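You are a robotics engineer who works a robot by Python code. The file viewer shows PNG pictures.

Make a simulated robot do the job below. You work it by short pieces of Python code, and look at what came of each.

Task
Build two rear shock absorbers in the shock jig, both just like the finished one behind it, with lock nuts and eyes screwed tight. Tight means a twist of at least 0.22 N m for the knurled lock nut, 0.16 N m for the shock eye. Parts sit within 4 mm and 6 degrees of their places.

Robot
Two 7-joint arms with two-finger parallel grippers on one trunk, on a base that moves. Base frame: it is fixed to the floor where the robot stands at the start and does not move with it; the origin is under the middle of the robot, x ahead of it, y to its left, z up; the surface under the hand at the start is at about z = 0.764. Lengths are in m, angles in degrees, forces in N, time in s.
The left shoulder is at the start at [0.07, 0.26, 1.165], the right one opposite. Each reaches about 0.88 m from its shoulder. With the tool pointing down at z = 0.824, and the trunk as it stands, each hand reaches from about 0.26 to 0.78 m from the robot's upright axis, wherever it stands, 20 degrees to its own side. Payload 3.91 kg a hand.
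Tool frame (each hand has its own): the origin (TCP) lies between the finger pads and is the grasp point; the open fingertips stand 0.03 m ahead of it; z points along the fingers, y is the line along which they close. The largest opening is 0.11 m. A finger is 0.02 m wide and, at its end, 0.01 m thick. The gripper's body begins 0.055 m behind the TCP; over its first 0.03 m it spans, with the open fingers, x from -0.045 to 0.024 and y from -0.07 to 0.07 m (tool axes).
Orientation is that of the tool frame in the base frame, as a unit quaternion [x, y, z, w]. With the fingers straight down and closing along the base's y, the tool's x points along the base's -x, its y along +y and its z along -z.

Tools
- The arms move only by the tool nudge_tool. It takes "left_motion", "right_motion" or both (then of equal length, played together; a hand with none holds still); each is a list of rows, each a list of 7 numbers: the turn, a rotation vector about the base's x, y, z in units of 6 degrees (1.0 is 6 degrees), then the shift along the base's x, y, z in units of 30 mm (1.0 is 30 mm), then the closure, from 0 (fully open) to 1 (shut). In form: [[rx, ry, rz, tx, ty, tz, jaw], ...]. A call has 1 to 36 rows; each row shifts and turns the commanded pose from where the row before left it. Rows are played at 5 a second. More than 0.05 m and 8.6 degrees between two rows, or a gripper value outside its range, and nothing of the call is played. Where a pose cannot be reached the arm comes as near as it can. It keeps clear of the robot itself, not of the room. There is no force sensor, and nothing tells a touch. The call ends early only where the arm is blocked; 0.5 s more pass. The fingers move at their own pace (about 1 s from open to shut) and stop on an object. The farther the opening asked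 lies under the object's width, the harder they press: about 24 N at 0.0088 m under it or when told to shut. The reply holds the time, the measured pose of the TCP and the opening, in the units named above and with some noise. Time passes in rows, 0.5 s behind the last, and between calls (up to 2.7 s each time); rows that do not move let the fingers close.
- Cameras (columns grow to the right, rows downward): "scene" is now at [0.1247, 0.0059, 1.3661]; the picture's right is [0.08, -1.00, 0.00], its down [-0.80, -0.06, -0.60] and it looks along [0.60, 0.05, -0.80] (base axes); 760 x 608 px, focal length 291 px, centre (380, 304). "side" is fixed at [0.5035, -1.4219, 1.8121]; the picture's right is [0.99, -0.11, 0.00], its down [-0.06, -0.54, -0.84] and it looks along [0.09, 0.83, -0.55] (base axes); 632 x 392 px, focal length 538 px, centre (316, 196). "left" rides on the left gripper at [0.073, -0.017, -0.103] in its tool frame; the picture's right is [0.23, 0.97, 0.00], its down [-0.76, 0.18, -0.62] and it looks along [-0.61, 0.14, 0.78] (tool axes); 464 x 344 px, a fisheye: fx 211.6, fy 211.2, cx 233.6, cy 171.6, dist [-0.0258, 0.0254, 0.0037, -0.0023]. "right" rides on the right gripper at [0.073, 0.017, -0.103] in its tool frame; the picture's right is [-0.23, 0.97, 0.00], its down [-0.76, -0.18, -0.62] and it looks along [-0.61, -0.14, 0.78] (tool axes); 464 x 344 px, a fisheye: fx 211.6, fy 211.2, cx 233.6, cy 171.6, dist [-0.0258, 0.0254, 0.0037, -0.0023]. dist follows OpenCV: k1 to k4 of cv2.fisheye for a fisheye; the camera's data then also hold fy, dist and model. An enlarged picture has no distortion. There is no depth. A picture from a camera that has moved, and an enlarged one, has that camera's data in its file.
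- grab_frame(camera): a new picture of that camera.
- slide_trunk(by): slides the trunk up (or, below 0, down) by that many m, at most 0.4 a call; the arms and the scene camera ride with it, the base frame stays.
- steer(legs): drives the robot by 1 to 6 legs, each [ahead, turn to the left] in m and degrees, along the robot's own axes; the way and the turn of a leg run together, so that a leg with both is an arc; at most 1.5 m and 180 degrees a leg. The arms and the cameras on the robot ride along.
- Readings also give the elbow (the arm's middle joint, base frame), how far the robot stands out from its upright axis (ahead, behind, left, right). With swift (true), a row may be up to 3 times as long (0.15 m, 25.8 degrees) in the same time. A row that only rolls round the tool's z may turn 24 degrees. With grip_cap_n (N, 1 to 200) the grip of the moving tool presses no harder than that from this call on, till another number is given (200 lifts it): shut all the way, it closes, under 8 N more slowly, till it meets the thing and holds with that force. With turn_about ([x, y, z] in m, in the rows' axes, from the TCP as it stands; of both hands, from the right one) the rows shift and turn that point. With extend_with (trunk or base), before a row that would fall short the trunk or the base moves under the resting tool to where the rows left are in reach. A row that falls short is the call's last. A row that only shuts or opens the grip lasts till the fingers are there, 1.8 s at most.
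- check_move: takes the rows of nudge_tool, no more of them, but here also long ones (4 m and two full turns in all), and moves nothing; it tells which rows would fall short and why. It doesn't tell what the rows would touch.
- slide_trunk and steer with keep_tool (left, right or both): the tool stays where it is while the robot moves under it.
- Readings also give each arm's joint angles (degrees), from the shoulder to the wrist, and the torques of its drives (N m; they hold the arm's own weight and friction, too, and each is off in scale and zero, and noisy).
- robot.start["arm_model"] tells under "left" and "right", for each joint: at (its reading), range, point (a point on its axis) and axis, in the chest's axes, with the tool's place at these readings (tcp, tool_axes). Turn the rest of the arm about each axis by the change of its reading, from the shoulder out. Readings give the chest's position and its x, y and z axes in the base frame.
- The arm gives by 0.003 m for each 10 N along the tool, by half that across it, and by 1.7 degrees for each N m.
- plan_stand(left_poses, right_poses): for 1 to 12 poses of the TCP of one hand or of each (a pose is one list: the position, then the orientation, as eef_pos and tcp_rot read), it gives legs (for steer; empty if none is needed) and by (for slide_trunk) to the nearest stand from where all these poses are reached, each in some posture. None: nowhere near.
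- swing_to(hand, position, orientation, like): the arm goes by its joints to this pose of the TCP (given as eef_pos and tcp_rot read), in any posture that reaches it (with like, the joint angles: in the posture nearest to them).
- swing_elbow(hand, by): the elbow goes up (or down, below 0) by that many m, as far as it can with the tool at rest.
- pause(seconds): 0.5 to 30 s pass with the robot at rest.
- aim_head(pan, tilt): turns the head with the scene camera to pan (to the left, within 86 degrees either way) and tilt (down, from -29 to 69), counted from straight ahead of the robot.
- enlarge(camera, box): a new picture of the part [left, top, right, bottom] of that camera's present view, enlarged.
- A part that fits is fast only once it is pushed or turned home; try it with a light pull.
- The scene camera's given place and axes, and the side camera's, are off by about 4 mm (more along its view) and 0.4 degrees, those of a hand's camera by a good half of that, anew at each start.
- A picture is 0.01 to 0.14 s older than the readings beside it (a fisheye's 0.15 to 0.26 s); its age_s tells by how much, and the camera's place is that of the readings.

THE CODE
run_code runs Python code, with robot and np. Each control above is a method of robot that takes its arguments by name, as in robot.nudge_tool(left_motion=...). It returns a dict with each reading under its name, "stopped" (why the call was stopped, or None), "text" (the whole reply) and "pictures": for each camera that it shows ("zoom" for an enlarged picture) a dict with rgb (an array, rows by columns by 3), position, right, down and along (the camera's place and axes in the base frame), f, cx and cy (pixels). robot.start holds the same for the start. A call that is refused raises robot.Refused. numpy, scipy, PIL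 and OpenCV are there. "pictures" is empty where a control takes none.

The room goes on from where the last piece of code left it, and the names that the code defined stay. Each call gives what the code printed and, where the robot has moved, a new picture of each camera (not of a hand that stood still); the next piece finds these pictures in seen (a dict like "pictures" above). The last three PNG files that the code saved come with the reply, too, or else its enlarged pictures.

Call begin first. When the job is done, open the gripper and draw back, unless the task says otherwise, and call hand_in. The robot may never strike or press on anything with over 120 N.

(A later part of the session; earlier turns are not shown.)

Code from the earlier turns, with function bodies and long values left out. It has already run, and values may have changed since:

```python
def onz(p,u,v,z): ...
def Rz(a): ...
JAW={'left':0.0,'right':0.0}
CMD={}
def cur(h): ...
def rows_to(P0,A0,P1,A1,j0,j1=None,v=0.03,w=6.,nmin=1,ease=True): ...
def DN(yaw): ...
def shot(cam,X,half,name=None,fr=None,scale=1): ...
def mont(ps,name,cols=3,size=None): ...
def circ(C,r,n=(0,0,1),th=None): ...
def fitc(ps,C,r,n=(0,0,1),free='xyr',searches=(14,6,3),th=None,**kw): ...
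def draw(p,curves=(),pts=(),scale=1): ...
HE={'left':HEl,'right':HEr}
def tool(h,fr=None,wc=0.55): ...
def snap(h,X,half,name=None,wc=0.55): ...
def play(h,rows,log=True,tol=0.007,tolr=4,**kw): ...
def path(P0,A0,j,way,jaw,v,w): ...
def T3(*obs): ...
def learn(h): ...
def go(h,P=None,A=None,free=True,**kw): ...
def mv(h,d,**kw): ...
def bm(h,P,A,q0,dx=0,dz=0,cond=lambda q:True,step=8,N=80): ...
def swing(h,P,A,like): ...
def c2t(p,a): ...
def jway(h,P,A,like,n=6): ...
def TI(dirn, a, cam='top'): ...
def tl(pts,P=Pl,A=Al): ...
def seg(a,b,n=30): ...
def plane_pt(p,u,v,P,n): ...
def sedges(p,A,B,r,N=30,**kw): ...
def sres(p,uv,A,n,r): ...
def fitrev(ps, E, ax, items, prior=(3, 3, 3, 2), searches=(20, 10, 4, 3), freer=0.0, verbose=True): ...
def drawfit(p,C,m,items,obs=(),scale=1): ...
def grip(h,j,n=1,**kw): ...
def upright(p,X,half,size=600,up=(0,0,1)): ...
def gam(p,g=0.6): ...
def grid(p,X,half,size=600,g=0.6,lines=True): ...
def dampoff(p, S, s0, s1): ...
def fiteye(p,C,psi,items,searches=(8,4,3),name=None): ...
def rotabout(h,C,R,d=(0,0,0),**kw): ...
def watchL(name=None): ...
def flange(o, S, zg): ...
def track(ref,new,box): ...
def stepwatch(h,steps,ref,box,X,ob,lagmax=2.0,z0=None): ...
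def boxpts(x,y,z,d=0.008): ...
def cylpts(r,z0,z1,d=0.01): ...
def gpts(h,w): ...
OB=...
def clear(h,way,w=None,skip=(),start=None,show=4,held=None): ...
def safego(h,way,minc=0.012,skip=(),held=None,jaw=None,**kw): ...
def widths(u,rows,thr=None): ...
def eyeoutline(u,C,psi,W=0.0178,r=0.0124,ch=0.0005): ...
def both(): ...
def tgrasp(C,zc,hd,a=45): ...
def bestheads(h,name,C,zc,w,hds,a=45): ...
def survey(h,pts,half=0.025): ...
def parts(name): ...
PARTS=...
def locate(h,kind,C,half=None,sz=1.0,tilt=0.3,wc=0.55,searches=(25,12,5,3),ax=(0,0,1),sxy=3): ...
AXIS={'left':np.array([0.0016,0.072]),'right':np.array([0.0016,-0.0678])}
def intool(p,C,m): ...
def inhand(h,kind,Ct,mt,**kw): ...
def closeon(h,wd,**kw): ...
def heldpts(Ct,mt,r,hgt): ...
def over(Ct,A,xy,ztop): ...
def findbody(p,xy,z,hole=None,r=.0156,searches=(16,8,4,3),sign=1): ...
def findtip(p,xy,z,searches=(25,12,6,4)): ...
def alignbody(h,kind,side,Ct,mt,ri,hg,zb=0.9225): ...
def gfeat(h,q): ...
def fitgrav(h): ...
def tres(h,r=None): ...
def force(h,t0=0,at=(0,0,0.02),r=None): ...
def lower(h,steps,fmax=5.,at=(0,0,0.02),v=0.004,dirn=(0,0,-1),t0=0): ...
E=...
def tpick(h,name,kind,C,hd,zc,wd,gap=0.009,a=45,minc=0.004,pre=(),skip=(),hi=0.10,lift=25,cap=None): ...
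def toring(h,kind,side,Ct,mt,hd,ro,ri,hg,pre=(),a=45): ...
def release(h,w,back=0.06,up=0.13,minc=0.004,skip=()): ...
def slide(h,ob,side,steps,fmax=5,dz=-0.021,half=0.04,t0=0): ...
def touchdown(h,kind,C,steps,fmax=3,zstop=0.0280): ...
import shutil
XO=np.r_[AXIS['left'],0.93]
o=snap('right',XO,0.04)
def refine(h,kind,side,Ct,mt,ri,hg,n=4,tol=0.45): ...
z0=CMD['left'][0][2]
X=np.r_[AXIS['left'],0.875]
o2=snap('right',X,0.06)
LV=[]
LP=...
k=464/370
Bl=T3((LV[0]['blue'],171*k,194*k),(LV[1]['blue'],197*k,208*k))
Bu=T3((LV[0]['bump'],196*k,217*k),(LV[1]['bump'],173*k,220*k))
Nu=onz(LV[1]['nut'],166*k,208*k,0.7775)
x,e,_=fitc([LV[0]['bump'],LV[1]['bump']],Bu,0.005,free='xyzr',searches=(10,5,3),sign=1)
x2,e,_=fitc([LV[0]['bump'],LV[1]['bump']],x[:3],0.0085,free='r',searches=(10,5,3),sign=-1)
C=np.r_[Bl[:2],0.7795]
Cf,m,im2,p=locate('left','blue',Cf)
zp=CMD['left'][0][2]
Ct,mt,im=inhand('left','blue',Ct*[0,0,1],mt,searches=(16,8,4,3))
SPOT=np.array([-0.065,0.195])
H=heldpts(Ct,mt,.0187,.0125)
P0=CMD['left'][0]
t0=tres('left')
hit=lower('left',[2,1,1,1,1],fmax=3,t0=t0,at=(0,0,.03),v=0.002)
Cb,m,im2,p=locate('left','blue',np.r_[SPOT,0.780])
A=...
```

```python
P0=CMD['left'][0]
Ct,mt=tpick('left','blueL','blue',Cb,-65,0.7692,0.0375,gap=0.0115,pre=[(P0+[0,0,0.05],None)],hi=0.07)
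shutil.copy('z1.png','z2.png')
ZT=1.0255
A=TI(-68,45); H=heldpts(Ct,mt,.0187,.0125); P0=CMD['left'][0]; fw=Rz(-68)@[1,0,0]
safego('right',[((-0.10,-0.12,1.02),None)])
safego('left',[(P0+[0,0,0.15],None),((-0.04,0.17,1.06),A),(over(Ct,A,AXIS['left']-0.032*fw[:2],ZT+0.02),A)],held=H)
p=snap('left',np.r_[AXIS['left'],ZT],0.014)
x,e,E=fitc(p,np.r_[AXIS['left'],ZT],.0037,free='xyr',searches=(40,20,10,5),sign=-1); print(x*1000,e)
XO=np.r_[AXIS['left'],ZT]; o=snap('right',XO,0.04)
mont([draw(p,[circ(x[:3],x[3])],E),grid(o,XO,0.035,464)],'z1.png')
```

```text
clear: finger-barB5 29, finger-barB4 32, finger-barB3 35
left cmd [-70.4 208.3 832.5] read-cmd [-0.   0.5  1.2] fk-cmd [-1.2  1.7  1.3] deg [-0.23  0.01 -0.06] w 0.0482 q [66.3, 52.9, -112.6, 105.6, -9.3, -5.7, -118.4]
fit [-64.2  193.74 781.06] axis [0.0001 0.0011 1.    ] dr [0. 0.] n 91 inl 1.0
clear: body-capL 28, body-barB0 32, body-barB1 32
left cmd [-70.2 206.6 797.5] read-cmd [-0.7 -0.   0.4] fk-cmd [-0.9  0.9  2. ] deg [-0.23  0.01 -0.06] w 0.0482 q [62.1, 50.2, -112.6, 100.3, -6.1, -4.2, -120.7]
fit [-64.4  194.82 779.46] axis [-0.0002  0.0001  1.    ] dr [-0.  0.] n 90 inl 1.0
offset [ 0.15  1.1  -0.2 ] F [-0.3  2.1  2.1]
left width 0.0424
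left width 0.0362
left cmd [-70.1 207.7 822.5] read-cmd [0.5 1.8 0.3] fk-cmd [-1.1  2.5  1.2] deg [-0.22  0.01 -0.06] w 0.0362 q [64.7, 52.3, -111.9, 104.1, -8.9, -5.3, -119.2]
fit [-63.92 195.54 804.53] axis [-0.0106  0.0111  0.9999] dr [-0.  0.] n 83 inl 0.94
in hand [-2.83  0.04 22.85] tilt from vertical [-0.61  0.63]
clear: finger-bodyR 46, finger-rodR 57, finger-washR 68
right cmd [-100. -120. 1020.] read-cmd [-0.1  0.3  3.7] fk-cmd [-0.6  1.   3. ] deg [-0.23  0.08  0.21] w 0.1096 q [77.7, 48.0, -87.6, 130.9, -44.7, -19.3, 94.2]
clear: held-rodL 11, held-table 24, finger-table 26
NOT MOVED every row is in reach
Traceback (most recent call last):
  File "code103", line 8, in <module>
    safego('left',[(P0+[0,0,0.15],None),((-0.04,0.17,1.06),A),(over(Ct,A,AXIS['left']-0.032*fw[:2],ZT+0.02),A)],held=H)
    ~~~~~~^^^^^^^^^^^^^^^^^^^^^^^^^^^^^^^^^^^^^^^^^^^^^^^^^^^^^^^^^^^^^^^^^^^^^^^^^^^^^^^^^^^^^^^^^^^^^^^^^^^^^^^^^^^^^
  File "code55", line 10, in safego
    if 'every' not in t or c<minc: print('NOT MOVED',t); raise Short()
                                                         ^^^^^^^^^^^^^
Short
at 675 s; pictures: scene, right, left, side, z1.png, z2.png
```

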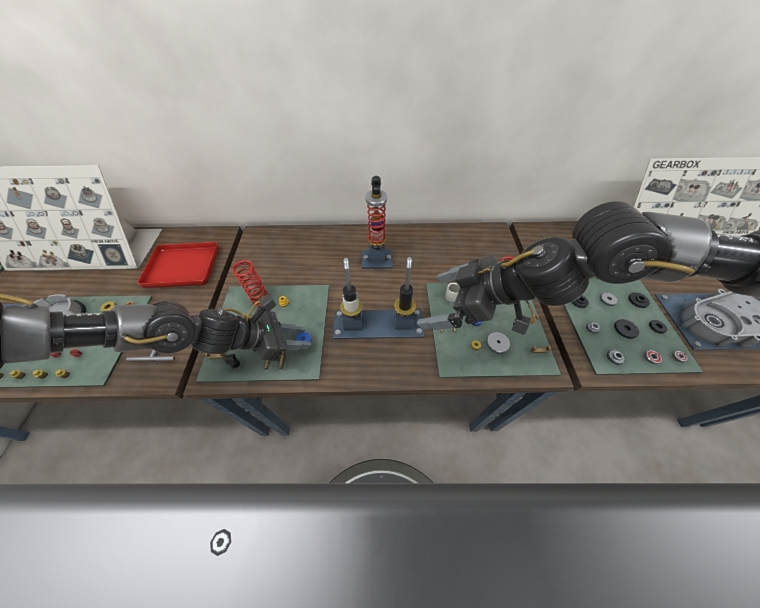

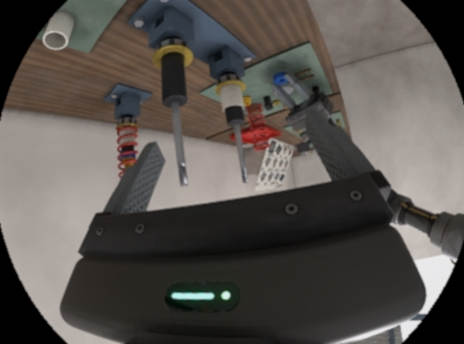

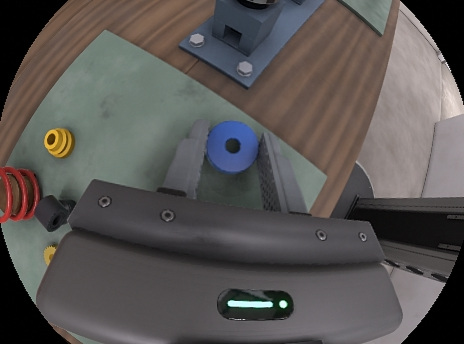

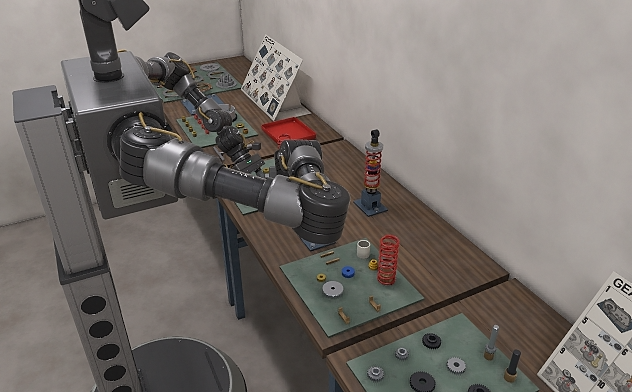

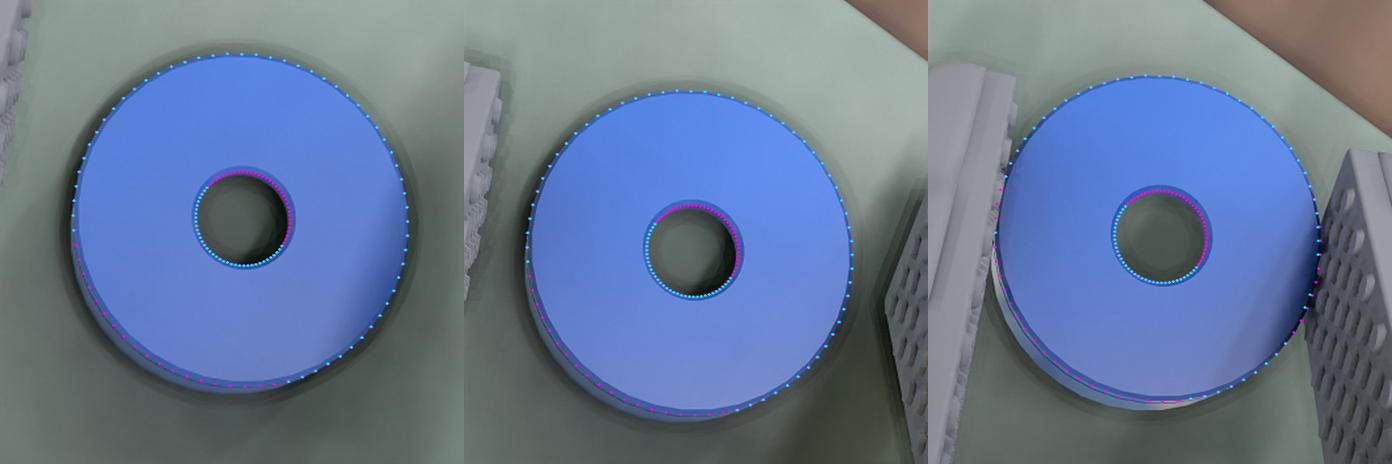

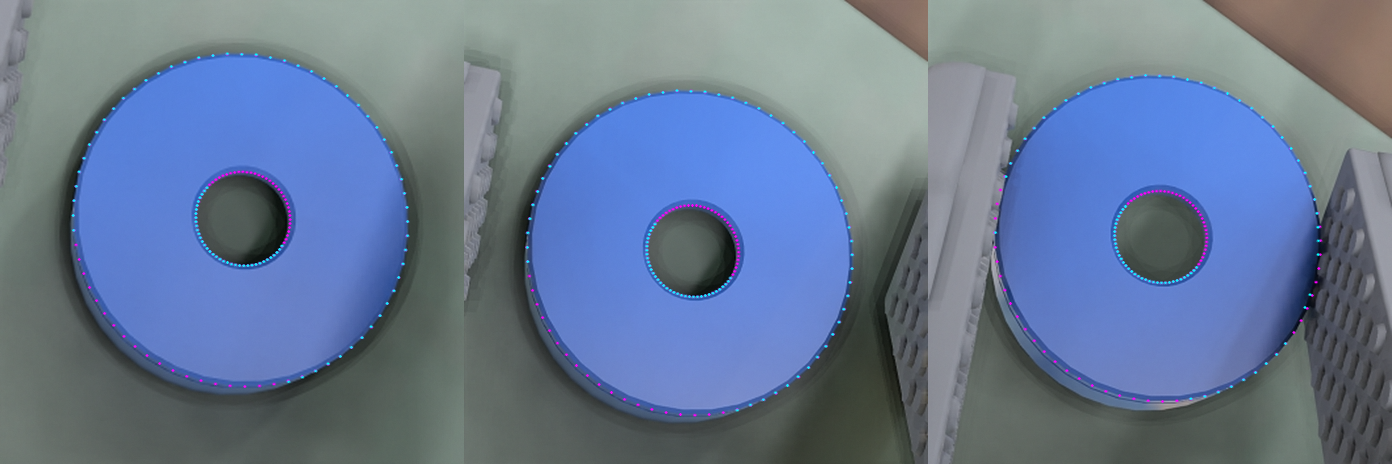

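```python
import inspect
print(cur('left'),CMD['left'],JAW)
print(OB)
```

```text
(array([-0.0697,  0.2093,  0.8226]), array([[ 0.2983, -0.9068,  0.298 ],
       [-0.6383, -0.4216, -0.6441],
       [ 0.7097,  0.0019, -0.7045]])) (array([-0.0701,  0.2077,  0.8225]), array([[ 0.2988, -0.9063,  0.2988],
       [-0.6407, -0.4225, -0.6411],
       [ 0.7073,  0.0001, -0.7069]])) {'left': 1.0, 'right': 5.551115123125783e-17}
{'fin': (0.255, 0.002, 0.035, 1.06), 'rodL': (0.0016, 0.072, 0.005, 1.026), 'bodyL': (0.0016, 0.072, 0.016, 0.923), 'sockL': (0.002, 0.074, 0.034, 0.821), 'sockR': (0.0025, -0.066, 0.034, 0.821), 'springL': (0.093, 0.352, 0.029, 0.914), 'springR': (0.087, -0.343, 0.0262, 0.914), 'sleeveR': (0.0888, -0.2164, 0.0195, 0.81), 'eye1': (0.027, 0.325, 0.016, 0.816), 'eye2': (-0.116, 0.371, 0.016, 0.816), 'capL': (-0.0336, 0.3042, 0.029, 0.781), 'capR': (-0.0699, -0.314, 0.029, 0.781), 'blueR': (0.0045, -0.2702, 0.019, 0.781), 'bumpL': (np.float64(0.07375392620635353), np.float64(0.278556676555737), 0.014, np.float64(0.7898298111422984)), 'bumpR': (0.0853, -0.2783, 0.014, 0.792), 'nutL': (np.float64(0.016478942136302036), np.float64(0.37435704968600175), 0.0125, 0.778), 'nutR': (-0.076, -0.254, 0.0125, 0.779), 'vL1': (0.0, 0.423, 0.024, 0.795), 'vL2': (-0.092, 0.423, 0.024, 0.795), 'vR1': (0.0, -0.416, 0.024, 0.795), 'vR2': (-0.092, -0.416, 0.024, 0.795), 'table': (0, 0, 5, 0.768), 'rodR': (0.0016, -0.068, 0.005, 1.026), 'bodyR': (0.0016, -0.068, 0.016, 0.923), 'ringL': (0.0016, 0.072, 0.0235, 0.85), 'ringR': (0.0016, -0.068, 0.0235, 0.85), 'washR': (0.0016, -0.068, 0.028, 0.853), 'washL': (0.0016, 0.072, 0.028, 0.853), 'slvL': (0.0016, 0.072, 0.0195, 0.895), 'barA0': (-0.131, 0.2875, 0.004, 0.775), 'barB0': (-0.131, 0.2535, 0.004, 0.775), 'barA1': (-0.123, 0.2875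, 0.004, 0.775), 'barB1': (-0.123, 0.2535, 0.004, 0.775), 'barA2': (-0.115, 0.2875, 0.004, 0.775), 'barB2': (-0.115, 0.2535, 0.004, 0.775), 'barA3': (-0.10700000000000001, 0.2875, 0.004, 0.775), 'barB3': (-0.10700000000000001, 0.2535, 0.004, 0.775), 'barA4': (-0.099, 0.2875, 0.004, 0.775), 'barB4': (-0.099, 0.2535, 0.004, 0.775), 'barA5': (-0.091, 0.2875, 0.004, 0.775), 'barB5': (-0.091, 0.2535, 0.004, 0.775)}
at 675 s; pictures: none, as the robot has not moved
```

```python
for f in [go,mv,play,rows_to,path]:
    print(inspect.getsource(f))
print(P0,fw,ZT,Ct,mt)
safego('left',[(P0+[0,0,0.15],None),((-0.04,0.17,1.06),A),(over(Ct,A,AXIS['left']-0.032*fw[:2],ZT+0.02),A)],held=H,minc=0.008)
Ct,mt,im=inhand('left','blue',Ct,mt,searches=(12,6,3))
p=snap('left',np.r_[AXIS['left'],ZT],0.03)
mont([im,grid(p,np.r_[AXIS['left'],ZT],0.03,600)],'z1.png')
```

```text
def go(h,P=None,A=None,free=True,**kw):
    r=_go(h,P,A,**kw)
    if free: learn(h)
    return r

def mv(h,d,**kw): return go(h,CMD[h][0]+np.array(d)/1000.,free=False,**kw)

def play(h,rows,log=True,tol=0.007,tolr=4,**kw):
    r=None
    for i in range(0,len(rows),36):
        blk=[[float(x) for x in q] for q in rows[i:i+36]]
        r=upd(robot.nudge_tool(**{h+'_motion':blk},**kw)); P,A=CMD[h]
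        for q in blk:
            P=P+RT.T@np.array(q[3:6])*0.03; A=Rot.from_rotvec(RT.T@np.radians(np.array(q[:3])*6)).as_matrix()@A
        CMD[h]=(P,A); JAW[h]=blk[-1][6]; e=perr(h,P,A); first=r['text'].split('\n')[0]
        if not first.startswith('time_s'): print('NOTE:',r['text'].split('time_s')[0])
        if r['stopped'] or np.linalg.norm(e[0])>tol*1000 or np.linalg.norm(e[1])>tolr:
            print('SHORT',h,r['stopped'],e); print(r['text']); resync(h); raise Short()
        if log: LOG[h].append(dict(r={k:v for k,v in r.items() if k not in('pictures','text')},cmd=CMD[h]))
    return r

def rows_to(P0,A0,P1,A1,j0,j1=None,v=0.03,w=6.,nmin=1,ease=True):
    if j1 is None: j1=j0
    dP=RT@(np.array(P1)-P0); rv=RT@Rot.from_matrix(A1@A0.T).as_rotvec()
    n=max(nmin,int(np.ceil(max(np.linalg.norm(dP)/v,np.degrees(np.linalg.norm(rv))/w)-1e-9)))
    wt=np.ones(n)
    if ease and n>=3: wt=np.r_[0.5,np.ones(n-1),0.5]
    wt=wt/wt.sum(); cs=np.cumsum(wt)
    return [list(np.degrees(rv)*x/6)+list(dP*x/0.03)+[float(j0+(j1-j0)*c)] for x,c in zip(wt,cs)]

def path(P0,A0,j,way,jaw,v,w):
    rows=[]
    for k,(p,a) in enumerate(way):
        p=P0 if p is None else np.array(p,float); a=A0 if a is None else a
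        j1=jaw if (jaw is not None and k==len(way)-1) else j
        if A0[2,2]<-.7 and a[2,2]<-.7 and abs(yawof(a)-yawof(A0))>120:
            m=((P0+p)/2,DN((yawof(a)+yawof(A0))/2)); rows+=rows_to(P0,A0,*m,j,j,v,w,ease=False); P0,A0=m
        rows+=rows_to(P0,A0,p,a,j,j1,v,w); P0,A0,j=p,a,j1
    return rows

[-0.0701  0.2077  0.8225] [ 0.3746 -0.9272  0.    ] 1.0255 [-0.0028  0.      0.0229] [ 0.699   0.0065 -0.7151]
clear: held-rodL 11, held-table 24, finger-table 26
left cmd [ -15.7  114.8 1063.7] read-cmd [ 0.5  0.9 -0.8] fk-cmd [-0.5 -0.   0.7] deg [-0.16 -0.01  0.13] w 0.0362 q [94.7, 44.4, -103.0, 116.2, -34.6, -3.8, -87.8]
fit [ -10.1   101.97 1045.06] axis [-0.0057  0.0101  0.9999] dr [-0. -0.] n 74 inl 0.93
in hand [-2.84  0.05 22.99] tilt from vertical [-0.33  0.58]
at 678 s; pictures: scene, left, side, z1.png
```

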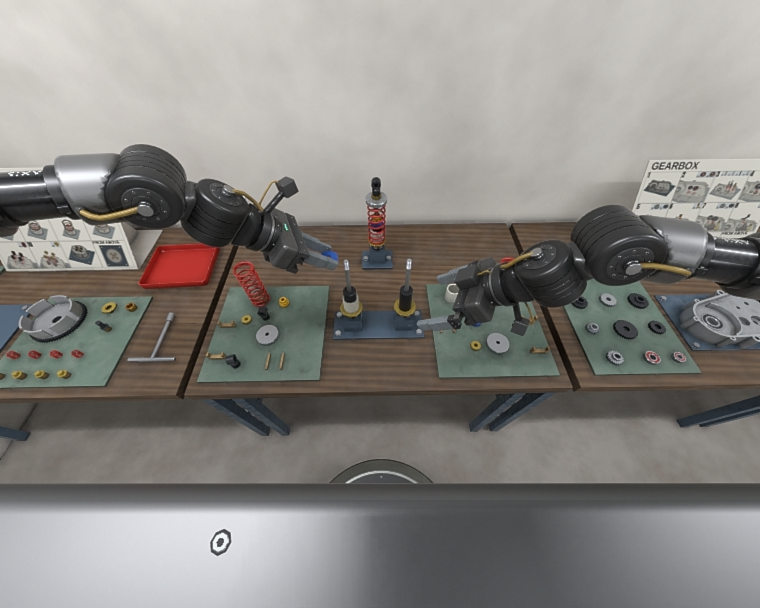

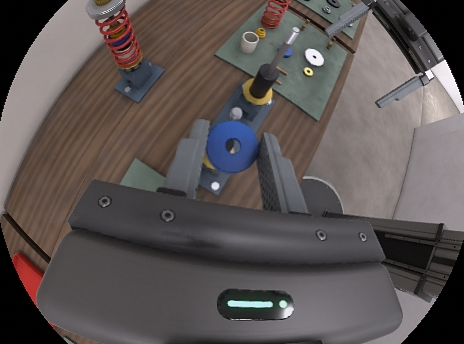

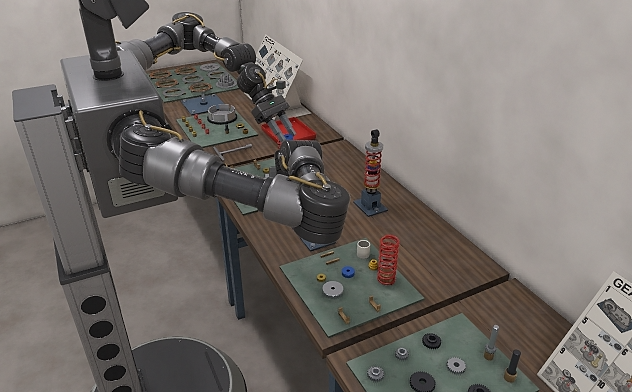

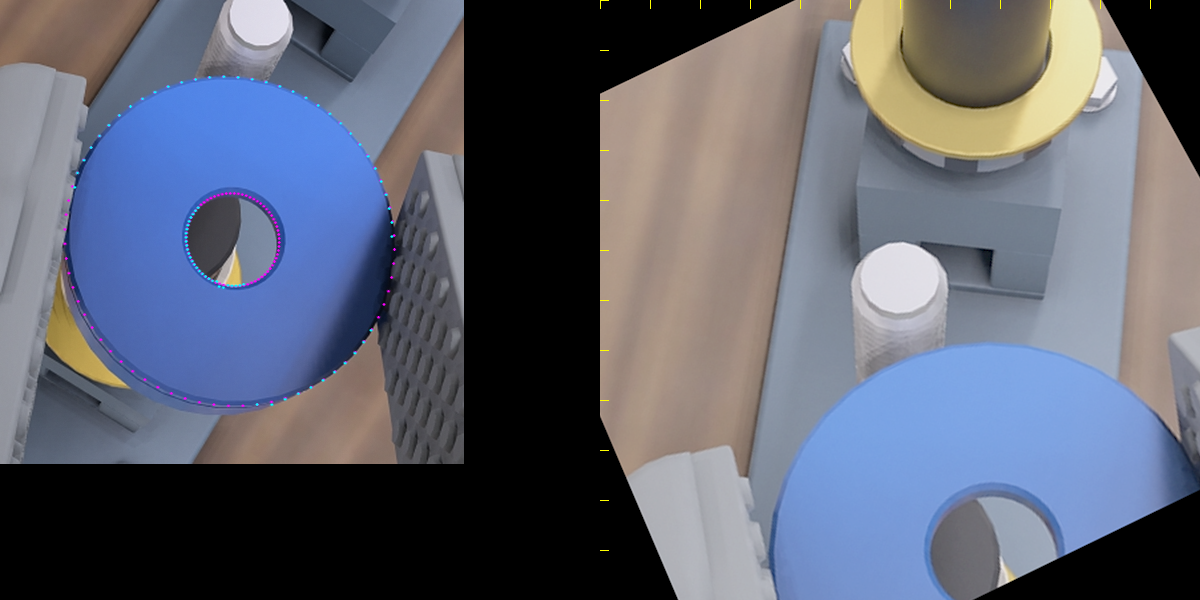

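```python
def both(h,kind,Ct,mt,xy,zt=None,half=0.034):
    zt=zt or ZT
    P,A=tool(h); C=P+A@Ct
    # point between, on the sight lines
    cam=P+A@HE[h][0] if np.shape(HE[h][0])==(3,) else None
    p=snap(h,(C+np.r_[xy,zt])/2,half)
    IT=PARTS[kind]; Cf,m,obs=fitrev(p,C,A@mt,IT,prior=(1,1,0.3,0.5),searches=(10,5,3))
    t,E=findtip(p,xy,zt)
    return Cf,m,t,p,drawfit(p,Cf,m,IT,obs)
print(type(HE['left']), HE['left'])
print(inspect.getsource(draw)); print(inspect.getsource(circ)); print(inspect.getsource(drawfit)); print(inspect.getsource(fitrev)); print(PARTS)
```

```text
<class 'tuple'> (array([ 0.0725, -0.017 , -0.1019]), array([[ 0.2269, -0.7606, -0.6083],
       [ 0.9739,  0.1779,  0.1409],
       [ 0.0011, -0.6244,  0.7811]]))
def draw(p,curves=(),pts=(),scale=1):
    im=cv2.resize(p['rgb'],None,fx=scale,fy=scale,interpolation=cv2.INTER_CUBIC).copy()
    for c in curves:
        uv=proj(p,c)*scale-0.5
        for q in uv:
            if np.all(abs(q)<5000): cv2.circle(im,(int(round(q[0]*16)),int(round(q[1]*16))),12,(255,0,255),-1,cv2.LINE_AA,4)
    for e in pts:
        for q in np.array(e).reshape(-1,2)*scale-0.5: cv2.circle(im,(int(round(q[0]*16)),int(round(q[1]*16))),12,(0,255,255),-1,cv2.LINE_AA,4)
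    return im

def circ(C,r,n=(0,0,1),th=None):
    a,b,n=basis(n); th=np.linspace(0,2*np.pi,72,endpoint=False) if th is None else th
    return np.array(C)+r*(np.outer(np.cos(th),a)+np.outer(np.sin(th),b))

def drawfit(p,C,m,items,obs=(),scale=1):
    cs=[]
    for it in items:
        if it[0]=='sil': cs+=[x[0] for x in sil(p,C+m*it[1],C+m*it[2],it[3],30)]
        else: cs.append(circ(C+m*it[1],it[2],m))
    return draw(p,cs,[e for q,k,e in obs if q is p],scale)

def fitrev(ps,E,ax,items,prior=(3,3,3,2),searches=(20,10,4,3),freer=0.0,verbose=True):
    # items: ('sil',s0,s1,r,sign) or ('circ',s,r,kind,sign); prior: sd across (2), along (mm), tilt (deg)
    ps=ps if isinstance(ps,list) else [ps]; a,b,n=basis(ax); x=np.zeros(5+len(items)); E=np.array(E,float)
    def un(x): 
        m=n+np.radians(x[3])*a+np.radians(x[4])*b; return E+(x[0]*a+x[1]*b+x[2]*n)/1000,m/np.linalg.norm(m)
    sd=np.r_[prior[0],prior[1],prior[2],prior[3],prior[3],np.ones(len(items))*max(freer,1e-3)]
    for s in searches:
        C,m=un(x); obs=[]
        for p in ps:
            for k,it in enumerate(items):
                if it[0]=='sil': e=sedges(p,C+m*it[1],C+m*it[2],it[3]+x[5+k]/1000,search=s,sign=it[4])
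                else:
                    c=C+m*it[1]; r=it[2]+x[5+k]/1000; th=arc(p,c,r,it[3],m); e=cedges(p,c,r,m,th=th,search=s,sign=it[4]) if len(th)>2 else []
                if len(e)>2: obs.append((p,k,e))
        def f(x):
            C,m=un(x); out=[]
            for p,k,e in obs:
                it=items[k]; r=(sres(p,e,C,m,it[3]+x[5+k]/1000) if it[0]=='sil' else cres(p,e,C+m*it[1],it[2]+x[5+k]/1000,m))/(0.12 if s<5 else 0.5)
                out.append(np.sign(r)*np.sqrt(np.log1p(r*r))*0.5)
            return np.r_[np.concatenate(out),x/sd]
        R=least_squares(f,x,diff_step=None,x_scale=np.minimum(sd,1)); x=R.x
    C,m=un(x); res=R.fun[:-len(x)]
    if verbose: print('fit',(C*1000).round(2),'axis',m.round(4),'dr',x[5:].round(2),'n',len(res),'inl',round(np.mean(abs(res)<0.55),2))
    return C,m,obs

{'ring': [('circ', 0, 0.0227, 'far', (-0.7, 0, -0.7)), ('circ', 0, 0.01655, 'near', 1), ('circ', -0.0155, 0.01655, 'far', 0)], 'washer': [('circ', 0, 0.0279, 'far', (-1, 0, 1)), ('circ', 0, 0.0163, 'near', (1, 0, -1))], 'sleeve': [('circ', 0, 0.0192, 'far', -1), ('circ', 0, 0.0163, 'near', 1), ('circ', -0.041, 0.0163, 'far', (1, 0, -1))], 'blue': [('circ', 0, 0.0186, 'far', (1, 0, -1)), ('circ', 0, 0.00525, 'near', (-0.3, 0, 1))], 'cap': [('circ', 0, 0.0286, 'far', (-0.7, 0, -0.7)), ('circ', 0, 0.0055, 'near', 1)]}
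at 678 s; pictures: none, as the robot has not moved
```

```python
def both(h,kind,Ct,mt,xy,zt=None,half=0.034,sz=0.3):
    zt=zt or ZT
    P,A=tool(h); C=P+A@Ct
    p=snap(h,(C+np.r_[xy,zt])/2,half)
    IT=PARTS[kind]; Cf,m,obs=fitrev(p,C,A@mt,IT,prior=(1,1,sz,0.5),searches=(10,5,3))
    t,E=findtip(p,xy,zt)
    q=dict(p); q['rgb']=drawfit(p,Cf,m,IT,obs)
    return Cf,m,t,p,draw(q,[circ(t,.0037)],E)
Cf,m,t,p,im=both('left','blue',Ct,mt,AXIS['left'],half=0.03)
mont([im],'z1.png',1,900)
print((t-Cf)*1000)
```

```text
fit [ -10.05  101.94 1044.96] axis [-0.0065  0.0094  0.9999] dr [-0.  0.] n 65 inl 0.92
tip [   2.04   69.7  1025.5 ] res 0.171 n 65
[ 12.0833 -32.238  -19.4603]
at 678 s; pictures: z1.png
```

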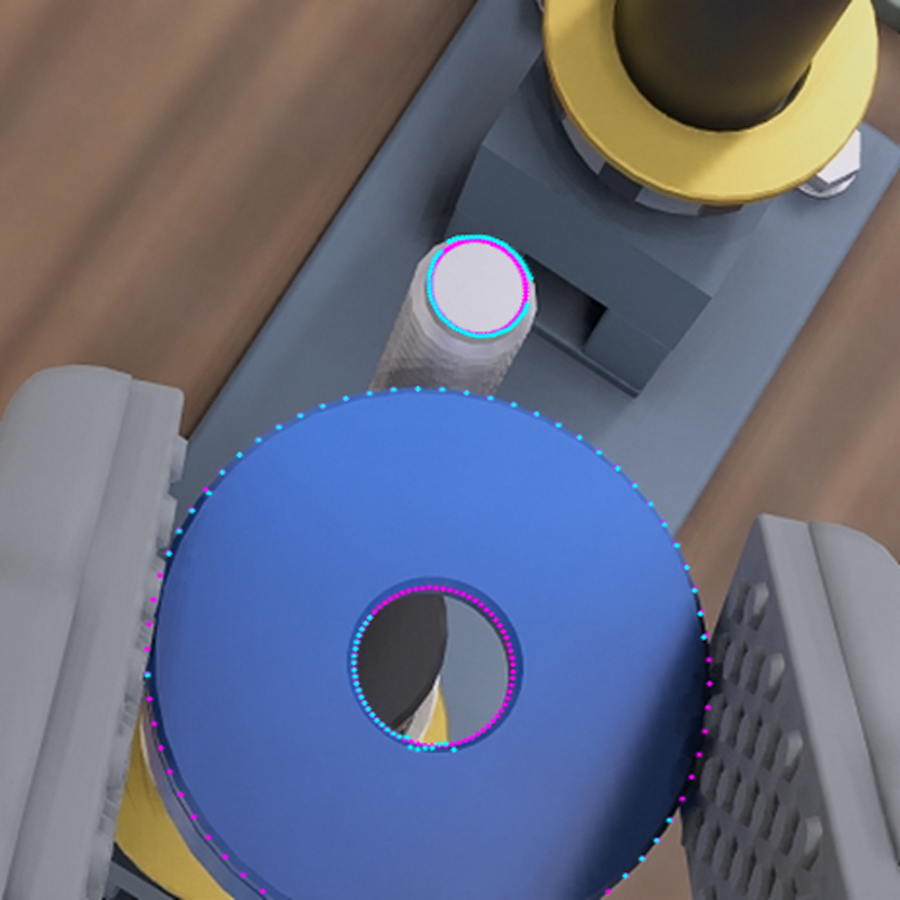

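```python
d=(t-Cf)*1000
mv('left',(d[0],d[1],0),v=0.015,quiet=True); t0=tres('left')
mv('left',(0,0,-14),v=0.006)
P,A=tool('left'); C=P+A@Ct; print(C*1000)
p=snap('left',C,0.022)
IT=PARTS['blue']; Cf,m,obs=fitrev(p,C,A@mt,IT,prior=(1,1,0.3,0.5),searches=(10,5,3))
q=dict(p); q['rgb']=drawfit(p,Cf,m,IT,obs)
mont([draw(q,[circ(np.r_[Cf[:2],ZT],.0037)])],'z1.png',1,900); print(force('left',t0))
```

```text
left cmd [  -3.5   82.6 1049.6] read-cmd [-0.3  1.1  0.9] fk-cmd [-0.4  1.4  1.2] deg [-0.15 -0.01  0.12] w 0.0362 q [92.4, 39.2, -102.4, 112.4, -34.0, -5.7, -87.5]
[   1.6538   69.866  1031.7759]
fit [   1.6    69.91 1031.86] axis [-0.0072  0.0108  0.9999] dr [0. 0.] n 77 inl 0.97
[ 0.7116 -1.0574 -0.8775]
at 681 s; pictures: scene, left, side, z1.png
```

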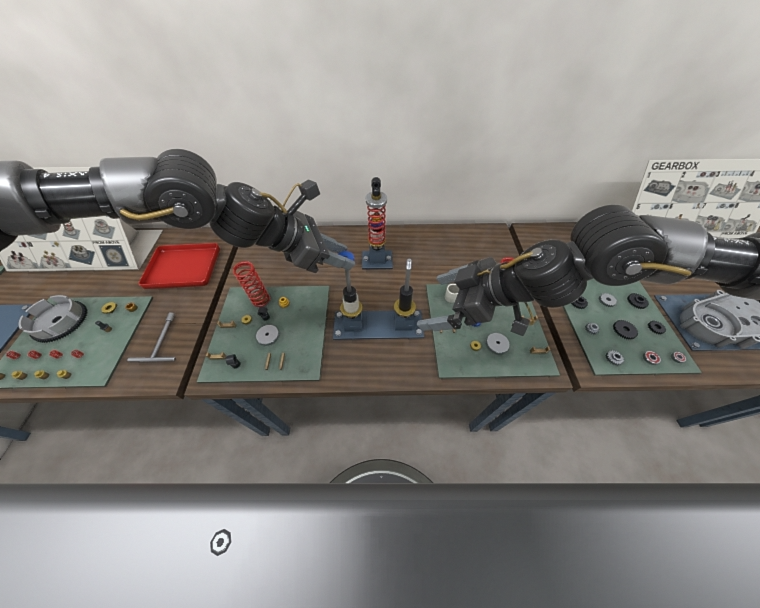

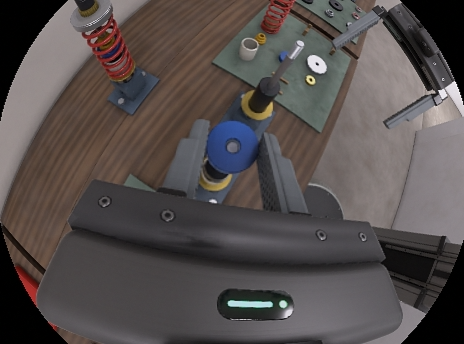

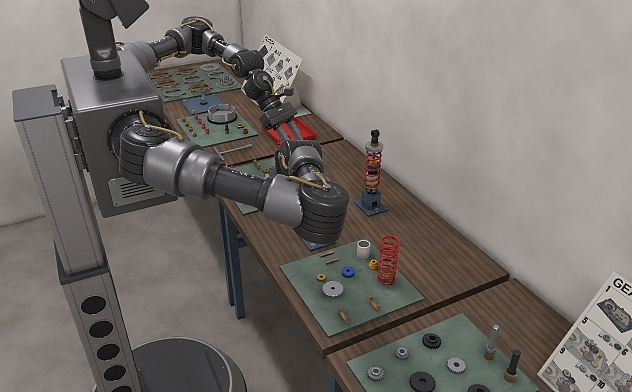

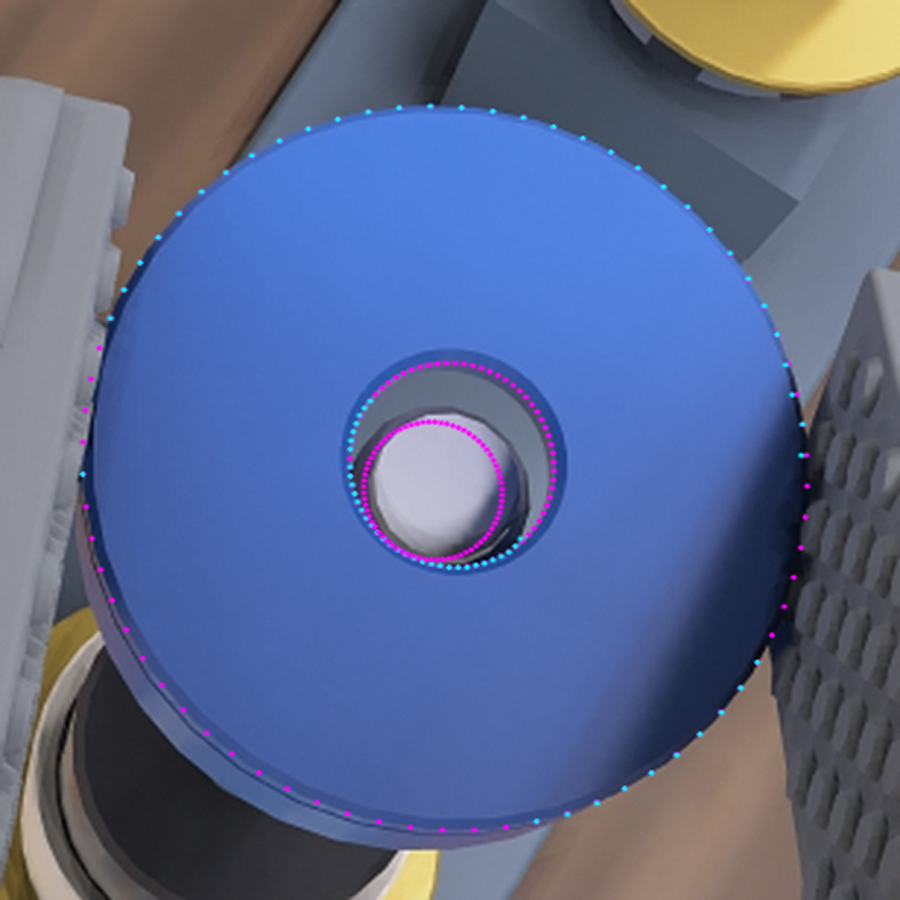

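```python
t,E=findtip(p,Cf[:2],ZT,searches=(10,6,4)); d=(t-Cf)*1000; print(d)
mv('left',(d[0],d[1],0),quiet=True); t0=tres('left')
hit=lower('left',[2,2,2,2,2,3],fmax=4,t0=t0)
P,A=tool('left'); C=P+A@Ct
p=snap('left',C,0.022); Cf,m,obs=fitrev(p,C,A@mt,IT,prior=(1,1,0.3,0.5),searches=(10,5,3))
q=dict(p); q['rgb']=drawfit(p,Cf,m,IT,obs)
X=np.r_[AXIS['left'],1.01]
mont([draw(q,[circ(np.r_[Cf[:2],ZT],.0037)]),grid(snap('right',X,0.045),X,0.04,600)],'z1.png',2,600)
```

```text
tip [   1.32   69.24 1025.5 ] res 0.083 n 61
[-0.2845 -0.6643 -6.3584]
z 1047.6 F [-0.6  0.7  0.3] dz_fk 0.3
z 1045.6 F [0.2 0.7 0.2] dz_fk 0.4
z 1043.6 F [ 0.1  0.1 -0.2] dz_fk 0.3
z 1041.6 F [-0.8  0.9  1. ] dz_fk 1.3
z 1039.6 F [-0.2  0.5 -0.1] dz_fk 1.2
z 1036.6 F [-0.2  0.4 -0.4] dz_fk 1.1
fit [   2.14   68.72 1019.15] axis [-0.0075  0.0125  0.9999] dr [0. 0.] n 70 inl 0.9
at 685 s; pictures: scene, left, side, z1.png
```

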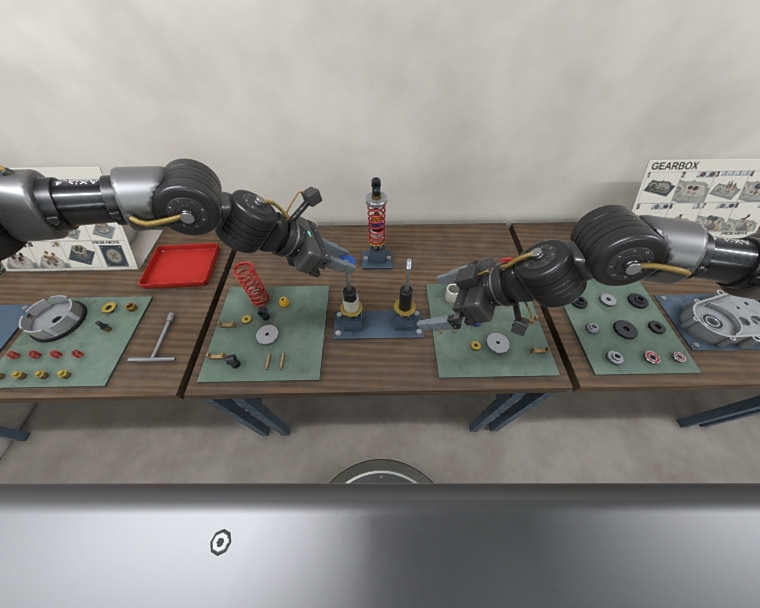

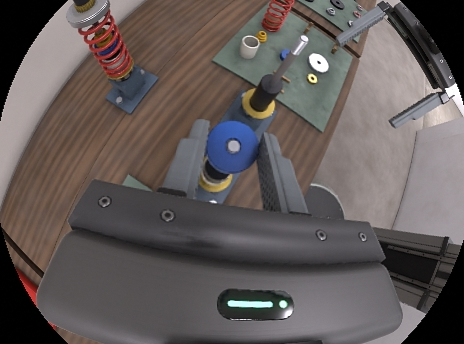

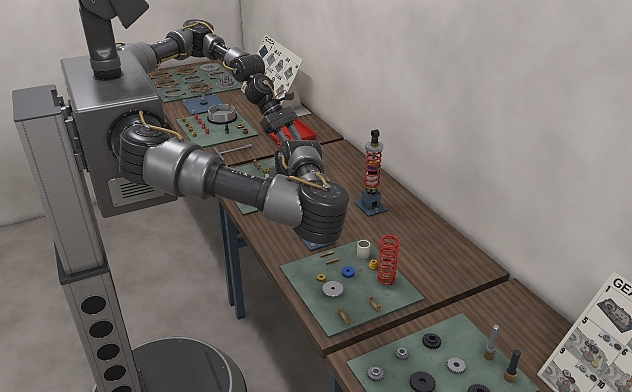

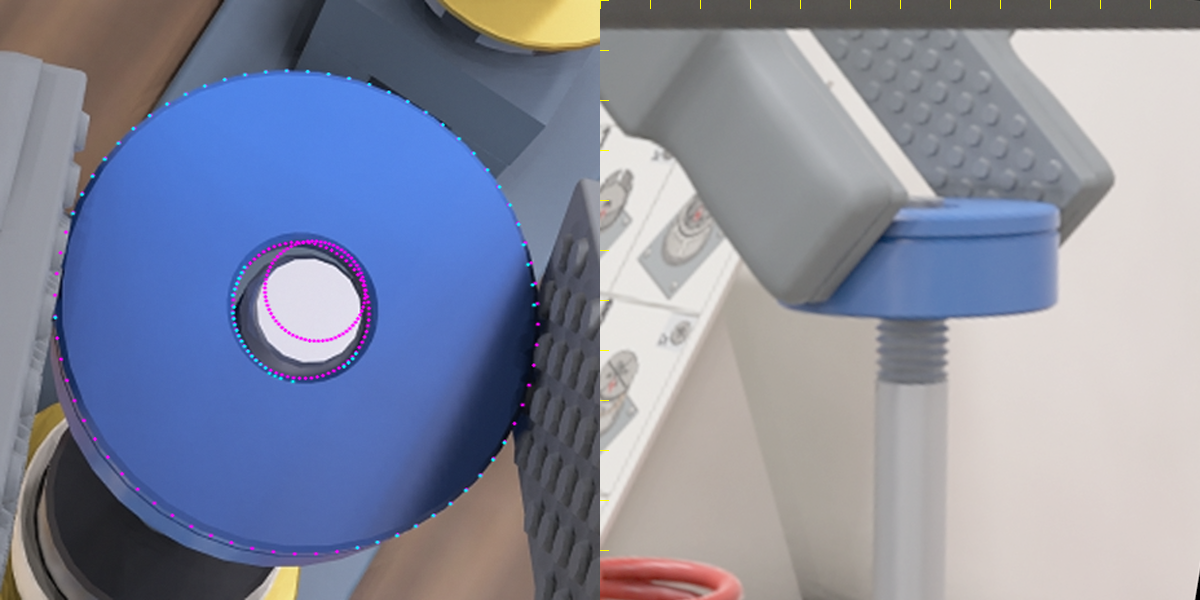

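```python
def ruler(h,xy,z0,z1,step=0.01,half=None,size=700):
    X=np.r_[xy,(z0+z1)/2]; half=half or (z1-z0)/2*1.1
    p=snap(h,X,half*1.15) if h in('left','right') else shot(h,X,half*1.15)
    c=np.array(p['position']); 
    cs=[circ(np.r_[xy,z],0.0049,th=np.linspace(0,2*np.pi,12,endpoint=False)) for z in np.arange(z0,z1+1e-6,step)]
    q=dict(p); q['rgb']=draw(p,cs)
    return grid(q,X,half,size)
mont([ruler('right',AXIS['left'],0.90,1.03),ruler('scene',AXIS['left'],0.90,1.03),ruler('scene',AXIS['right'],0.90,1.03)],'z1.png',3,700)
print(cur('right'))
```

```text
(array([-0.1   , -0.1197,  1.0234]), array([[-0.2974, -0.9079,  0.2953],
       [-0.6449,  0.4191,  0.6391],
       [-0.704 , -0.0004, -0.7102]]))
at 685 s; pictures: none, as the robot has not moved
```

```python
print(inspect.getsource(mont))
import os
print(os.getcwd(),os.path.getmtime('z1.png'))
ims=[ruler('right',AXIS['left'],0.90,1.03),ruler('scene',AXIS['left'],0.90,1.03),ruler('scene',AXIS['right'],0.90,1.03)]
print([i.shape for i in ims])
mont(ims,'z2.png',3,600)
```

```text
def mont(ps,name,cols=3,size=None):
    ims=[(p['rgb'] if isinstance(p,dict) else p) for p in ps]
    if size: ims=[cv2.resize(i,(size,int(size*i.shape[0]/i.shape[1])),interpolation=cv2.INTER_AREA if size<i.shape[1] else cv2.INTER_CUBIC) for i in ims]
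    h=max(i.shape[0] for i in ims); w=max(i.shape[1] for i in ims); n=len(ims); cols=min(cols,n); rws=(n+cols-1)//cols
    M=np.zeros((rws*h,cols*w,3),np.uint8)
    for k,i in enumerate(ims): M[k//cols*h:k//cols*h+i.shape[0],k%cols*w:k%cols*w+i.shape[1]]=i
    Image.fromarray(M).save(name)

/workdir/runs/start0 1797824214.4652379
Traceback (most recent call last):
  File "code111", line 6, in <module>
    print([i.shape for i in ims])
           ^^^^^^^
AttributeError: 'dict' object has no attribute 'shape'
at 685 s; pictures: 1366_zoom.png, 1368_zoom.png, 1370_zoom.png
```

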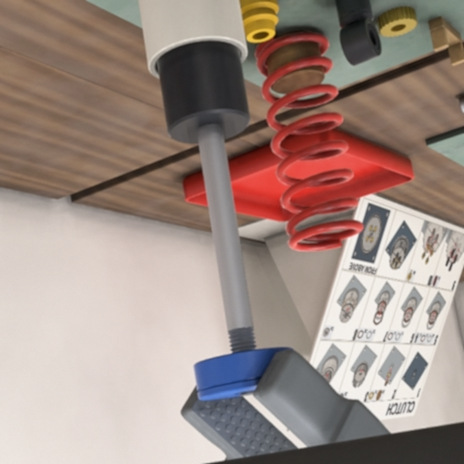

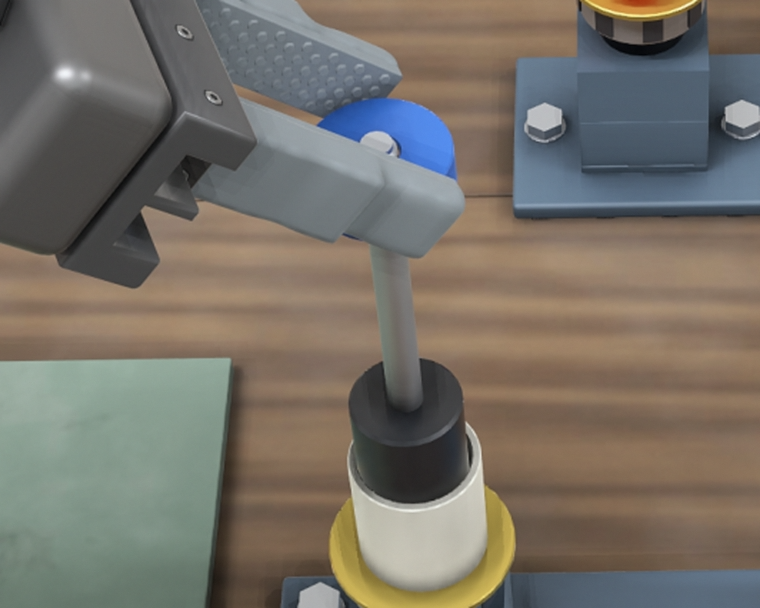

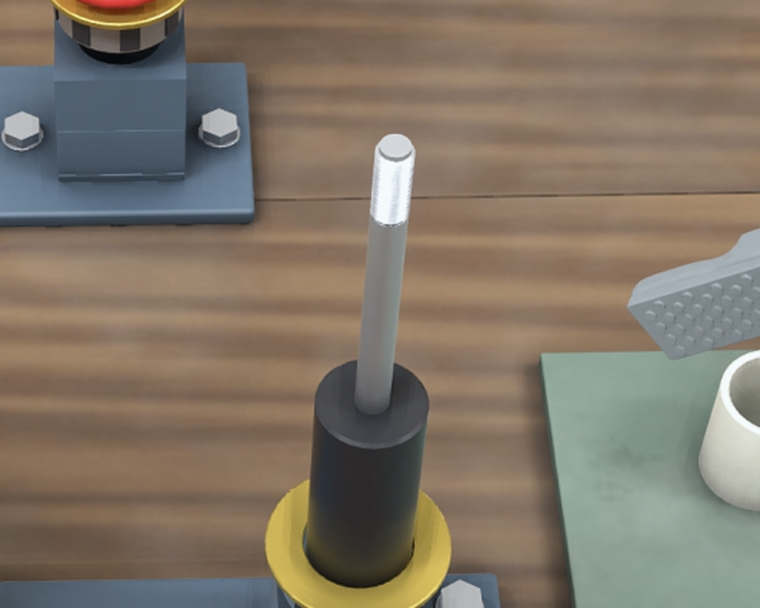

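```python
hit=lower('left',[4,6,(0,0.4,-10),(0,0.4,-10),(0,0.4,-12),(0,0.4,-12),(0,0.3,-12),(0,0.2,-10)],fmax=4,t0=t0,v=0.006)
X=np.r_[AXIS['left'],0.925]
P,A=tool('left'); C=P+A@Ct; print(C*1000)
mont([grid(snap('right',X,0.05),X,0.04,600),snap('left',C,0.035)],'z1.png',2,600)
```

```text
z 1032.6 F [-0.3  0.2  0.1] dz_fk 1.7
z 1026.6 F [-0.5  0.4 -0. ] dz_fk 0.9
z 1016.6 F [ 0.1 -0.3 -0.4] dz_fk 1.0
z 1006.6 F [-0.8  1.1  0.7] dz_fk 0.2
z 994.6 F [-0.2  0.1 -0.1] dz_fk 0.4
z 982.6 F [-0.4  0.7  0.2] dz_fk 0.5
z 970.6 F [-0.6  0.6  0.5] dz_fk 1.6
z 960.6 F [-0.6  1.   0.9] dz_fk 0.6
[  1.8196  70.9254 942.6515]
at 692 s; pictures: scene, left, side, z1.png
```

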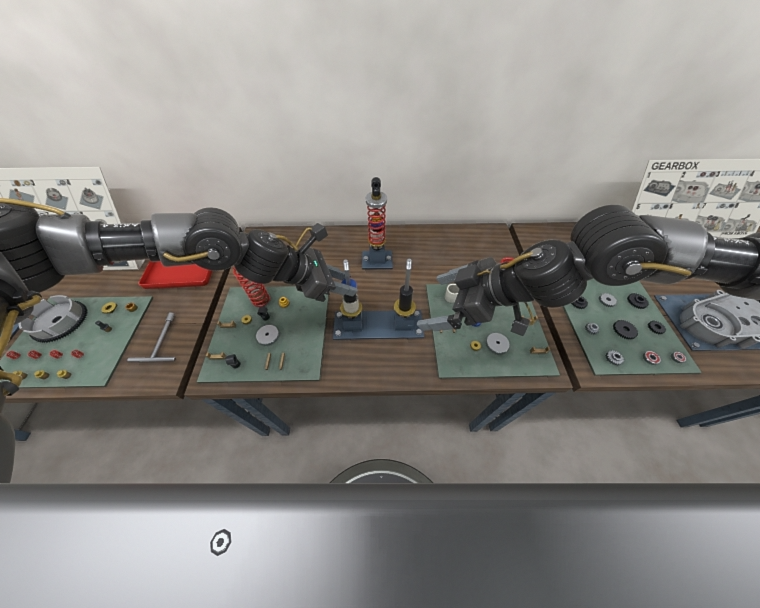

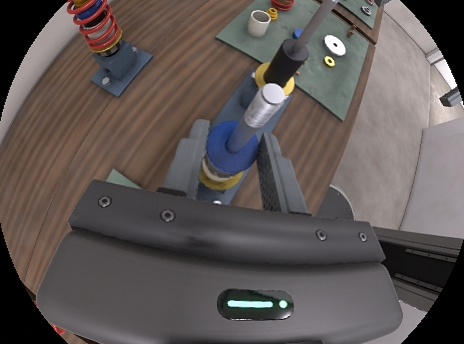

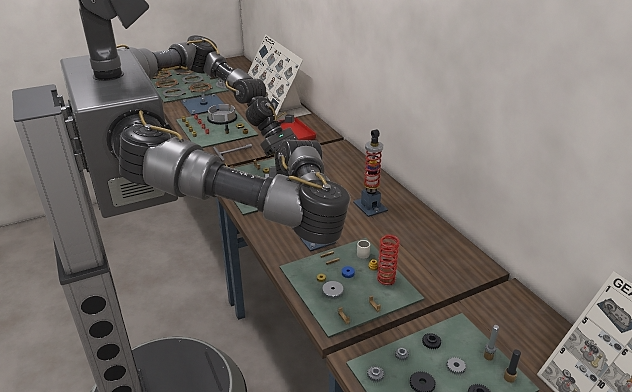

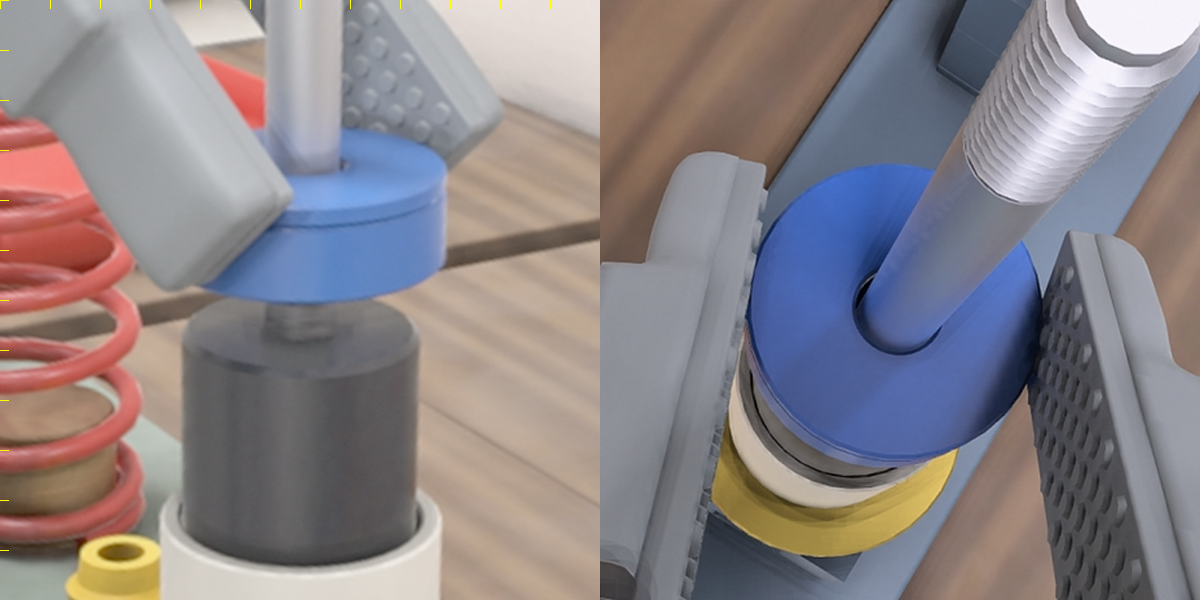

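```python
hit=lower('left',[4,4,2,2,2,2,2,1.5,1.5,1,1,1,1],fmax=5,t0=t0,v=0.004)
P,A=tool('left'); C=P+A@Ct; print(C*1000)
mont([grid(snap('right',X,0.05),X,0.04,600),snap('left',C,0.035)],'z1.png',2,600)
```

```text
z 956.6 F [-0.9  1.   0.8] dz_fk 0.2
z 952.6 F [-0.4  0.9  0.6] dz_fk 1.7
z 950.6 F [-0.8  1.2  1.2] dz_fk 0.8
z 948.6 F [-0.6  1.   1.2] dz_fk 0.5
z 946.6 F [-1.   1.6  1.3] dz_fk 0.3
z 944.6 F [-1.4  1.9  1.7] dz_fk 0.8
z 942.6 F [-1.3  1.7  1.6] dz_fk 1.4
z 941.1 F [-1.1  1.7  1.1] dz_fk 1.6
z 939.6 F [-0.6  0.3  4.7] dz_fk 2.1
z 938.6 F [-0.5  0.6  6.7] dz_fk 4.3
[  1.3924  70.8815 921.3913]
at 698 s; pictures: scene, left, side, z1.png
```

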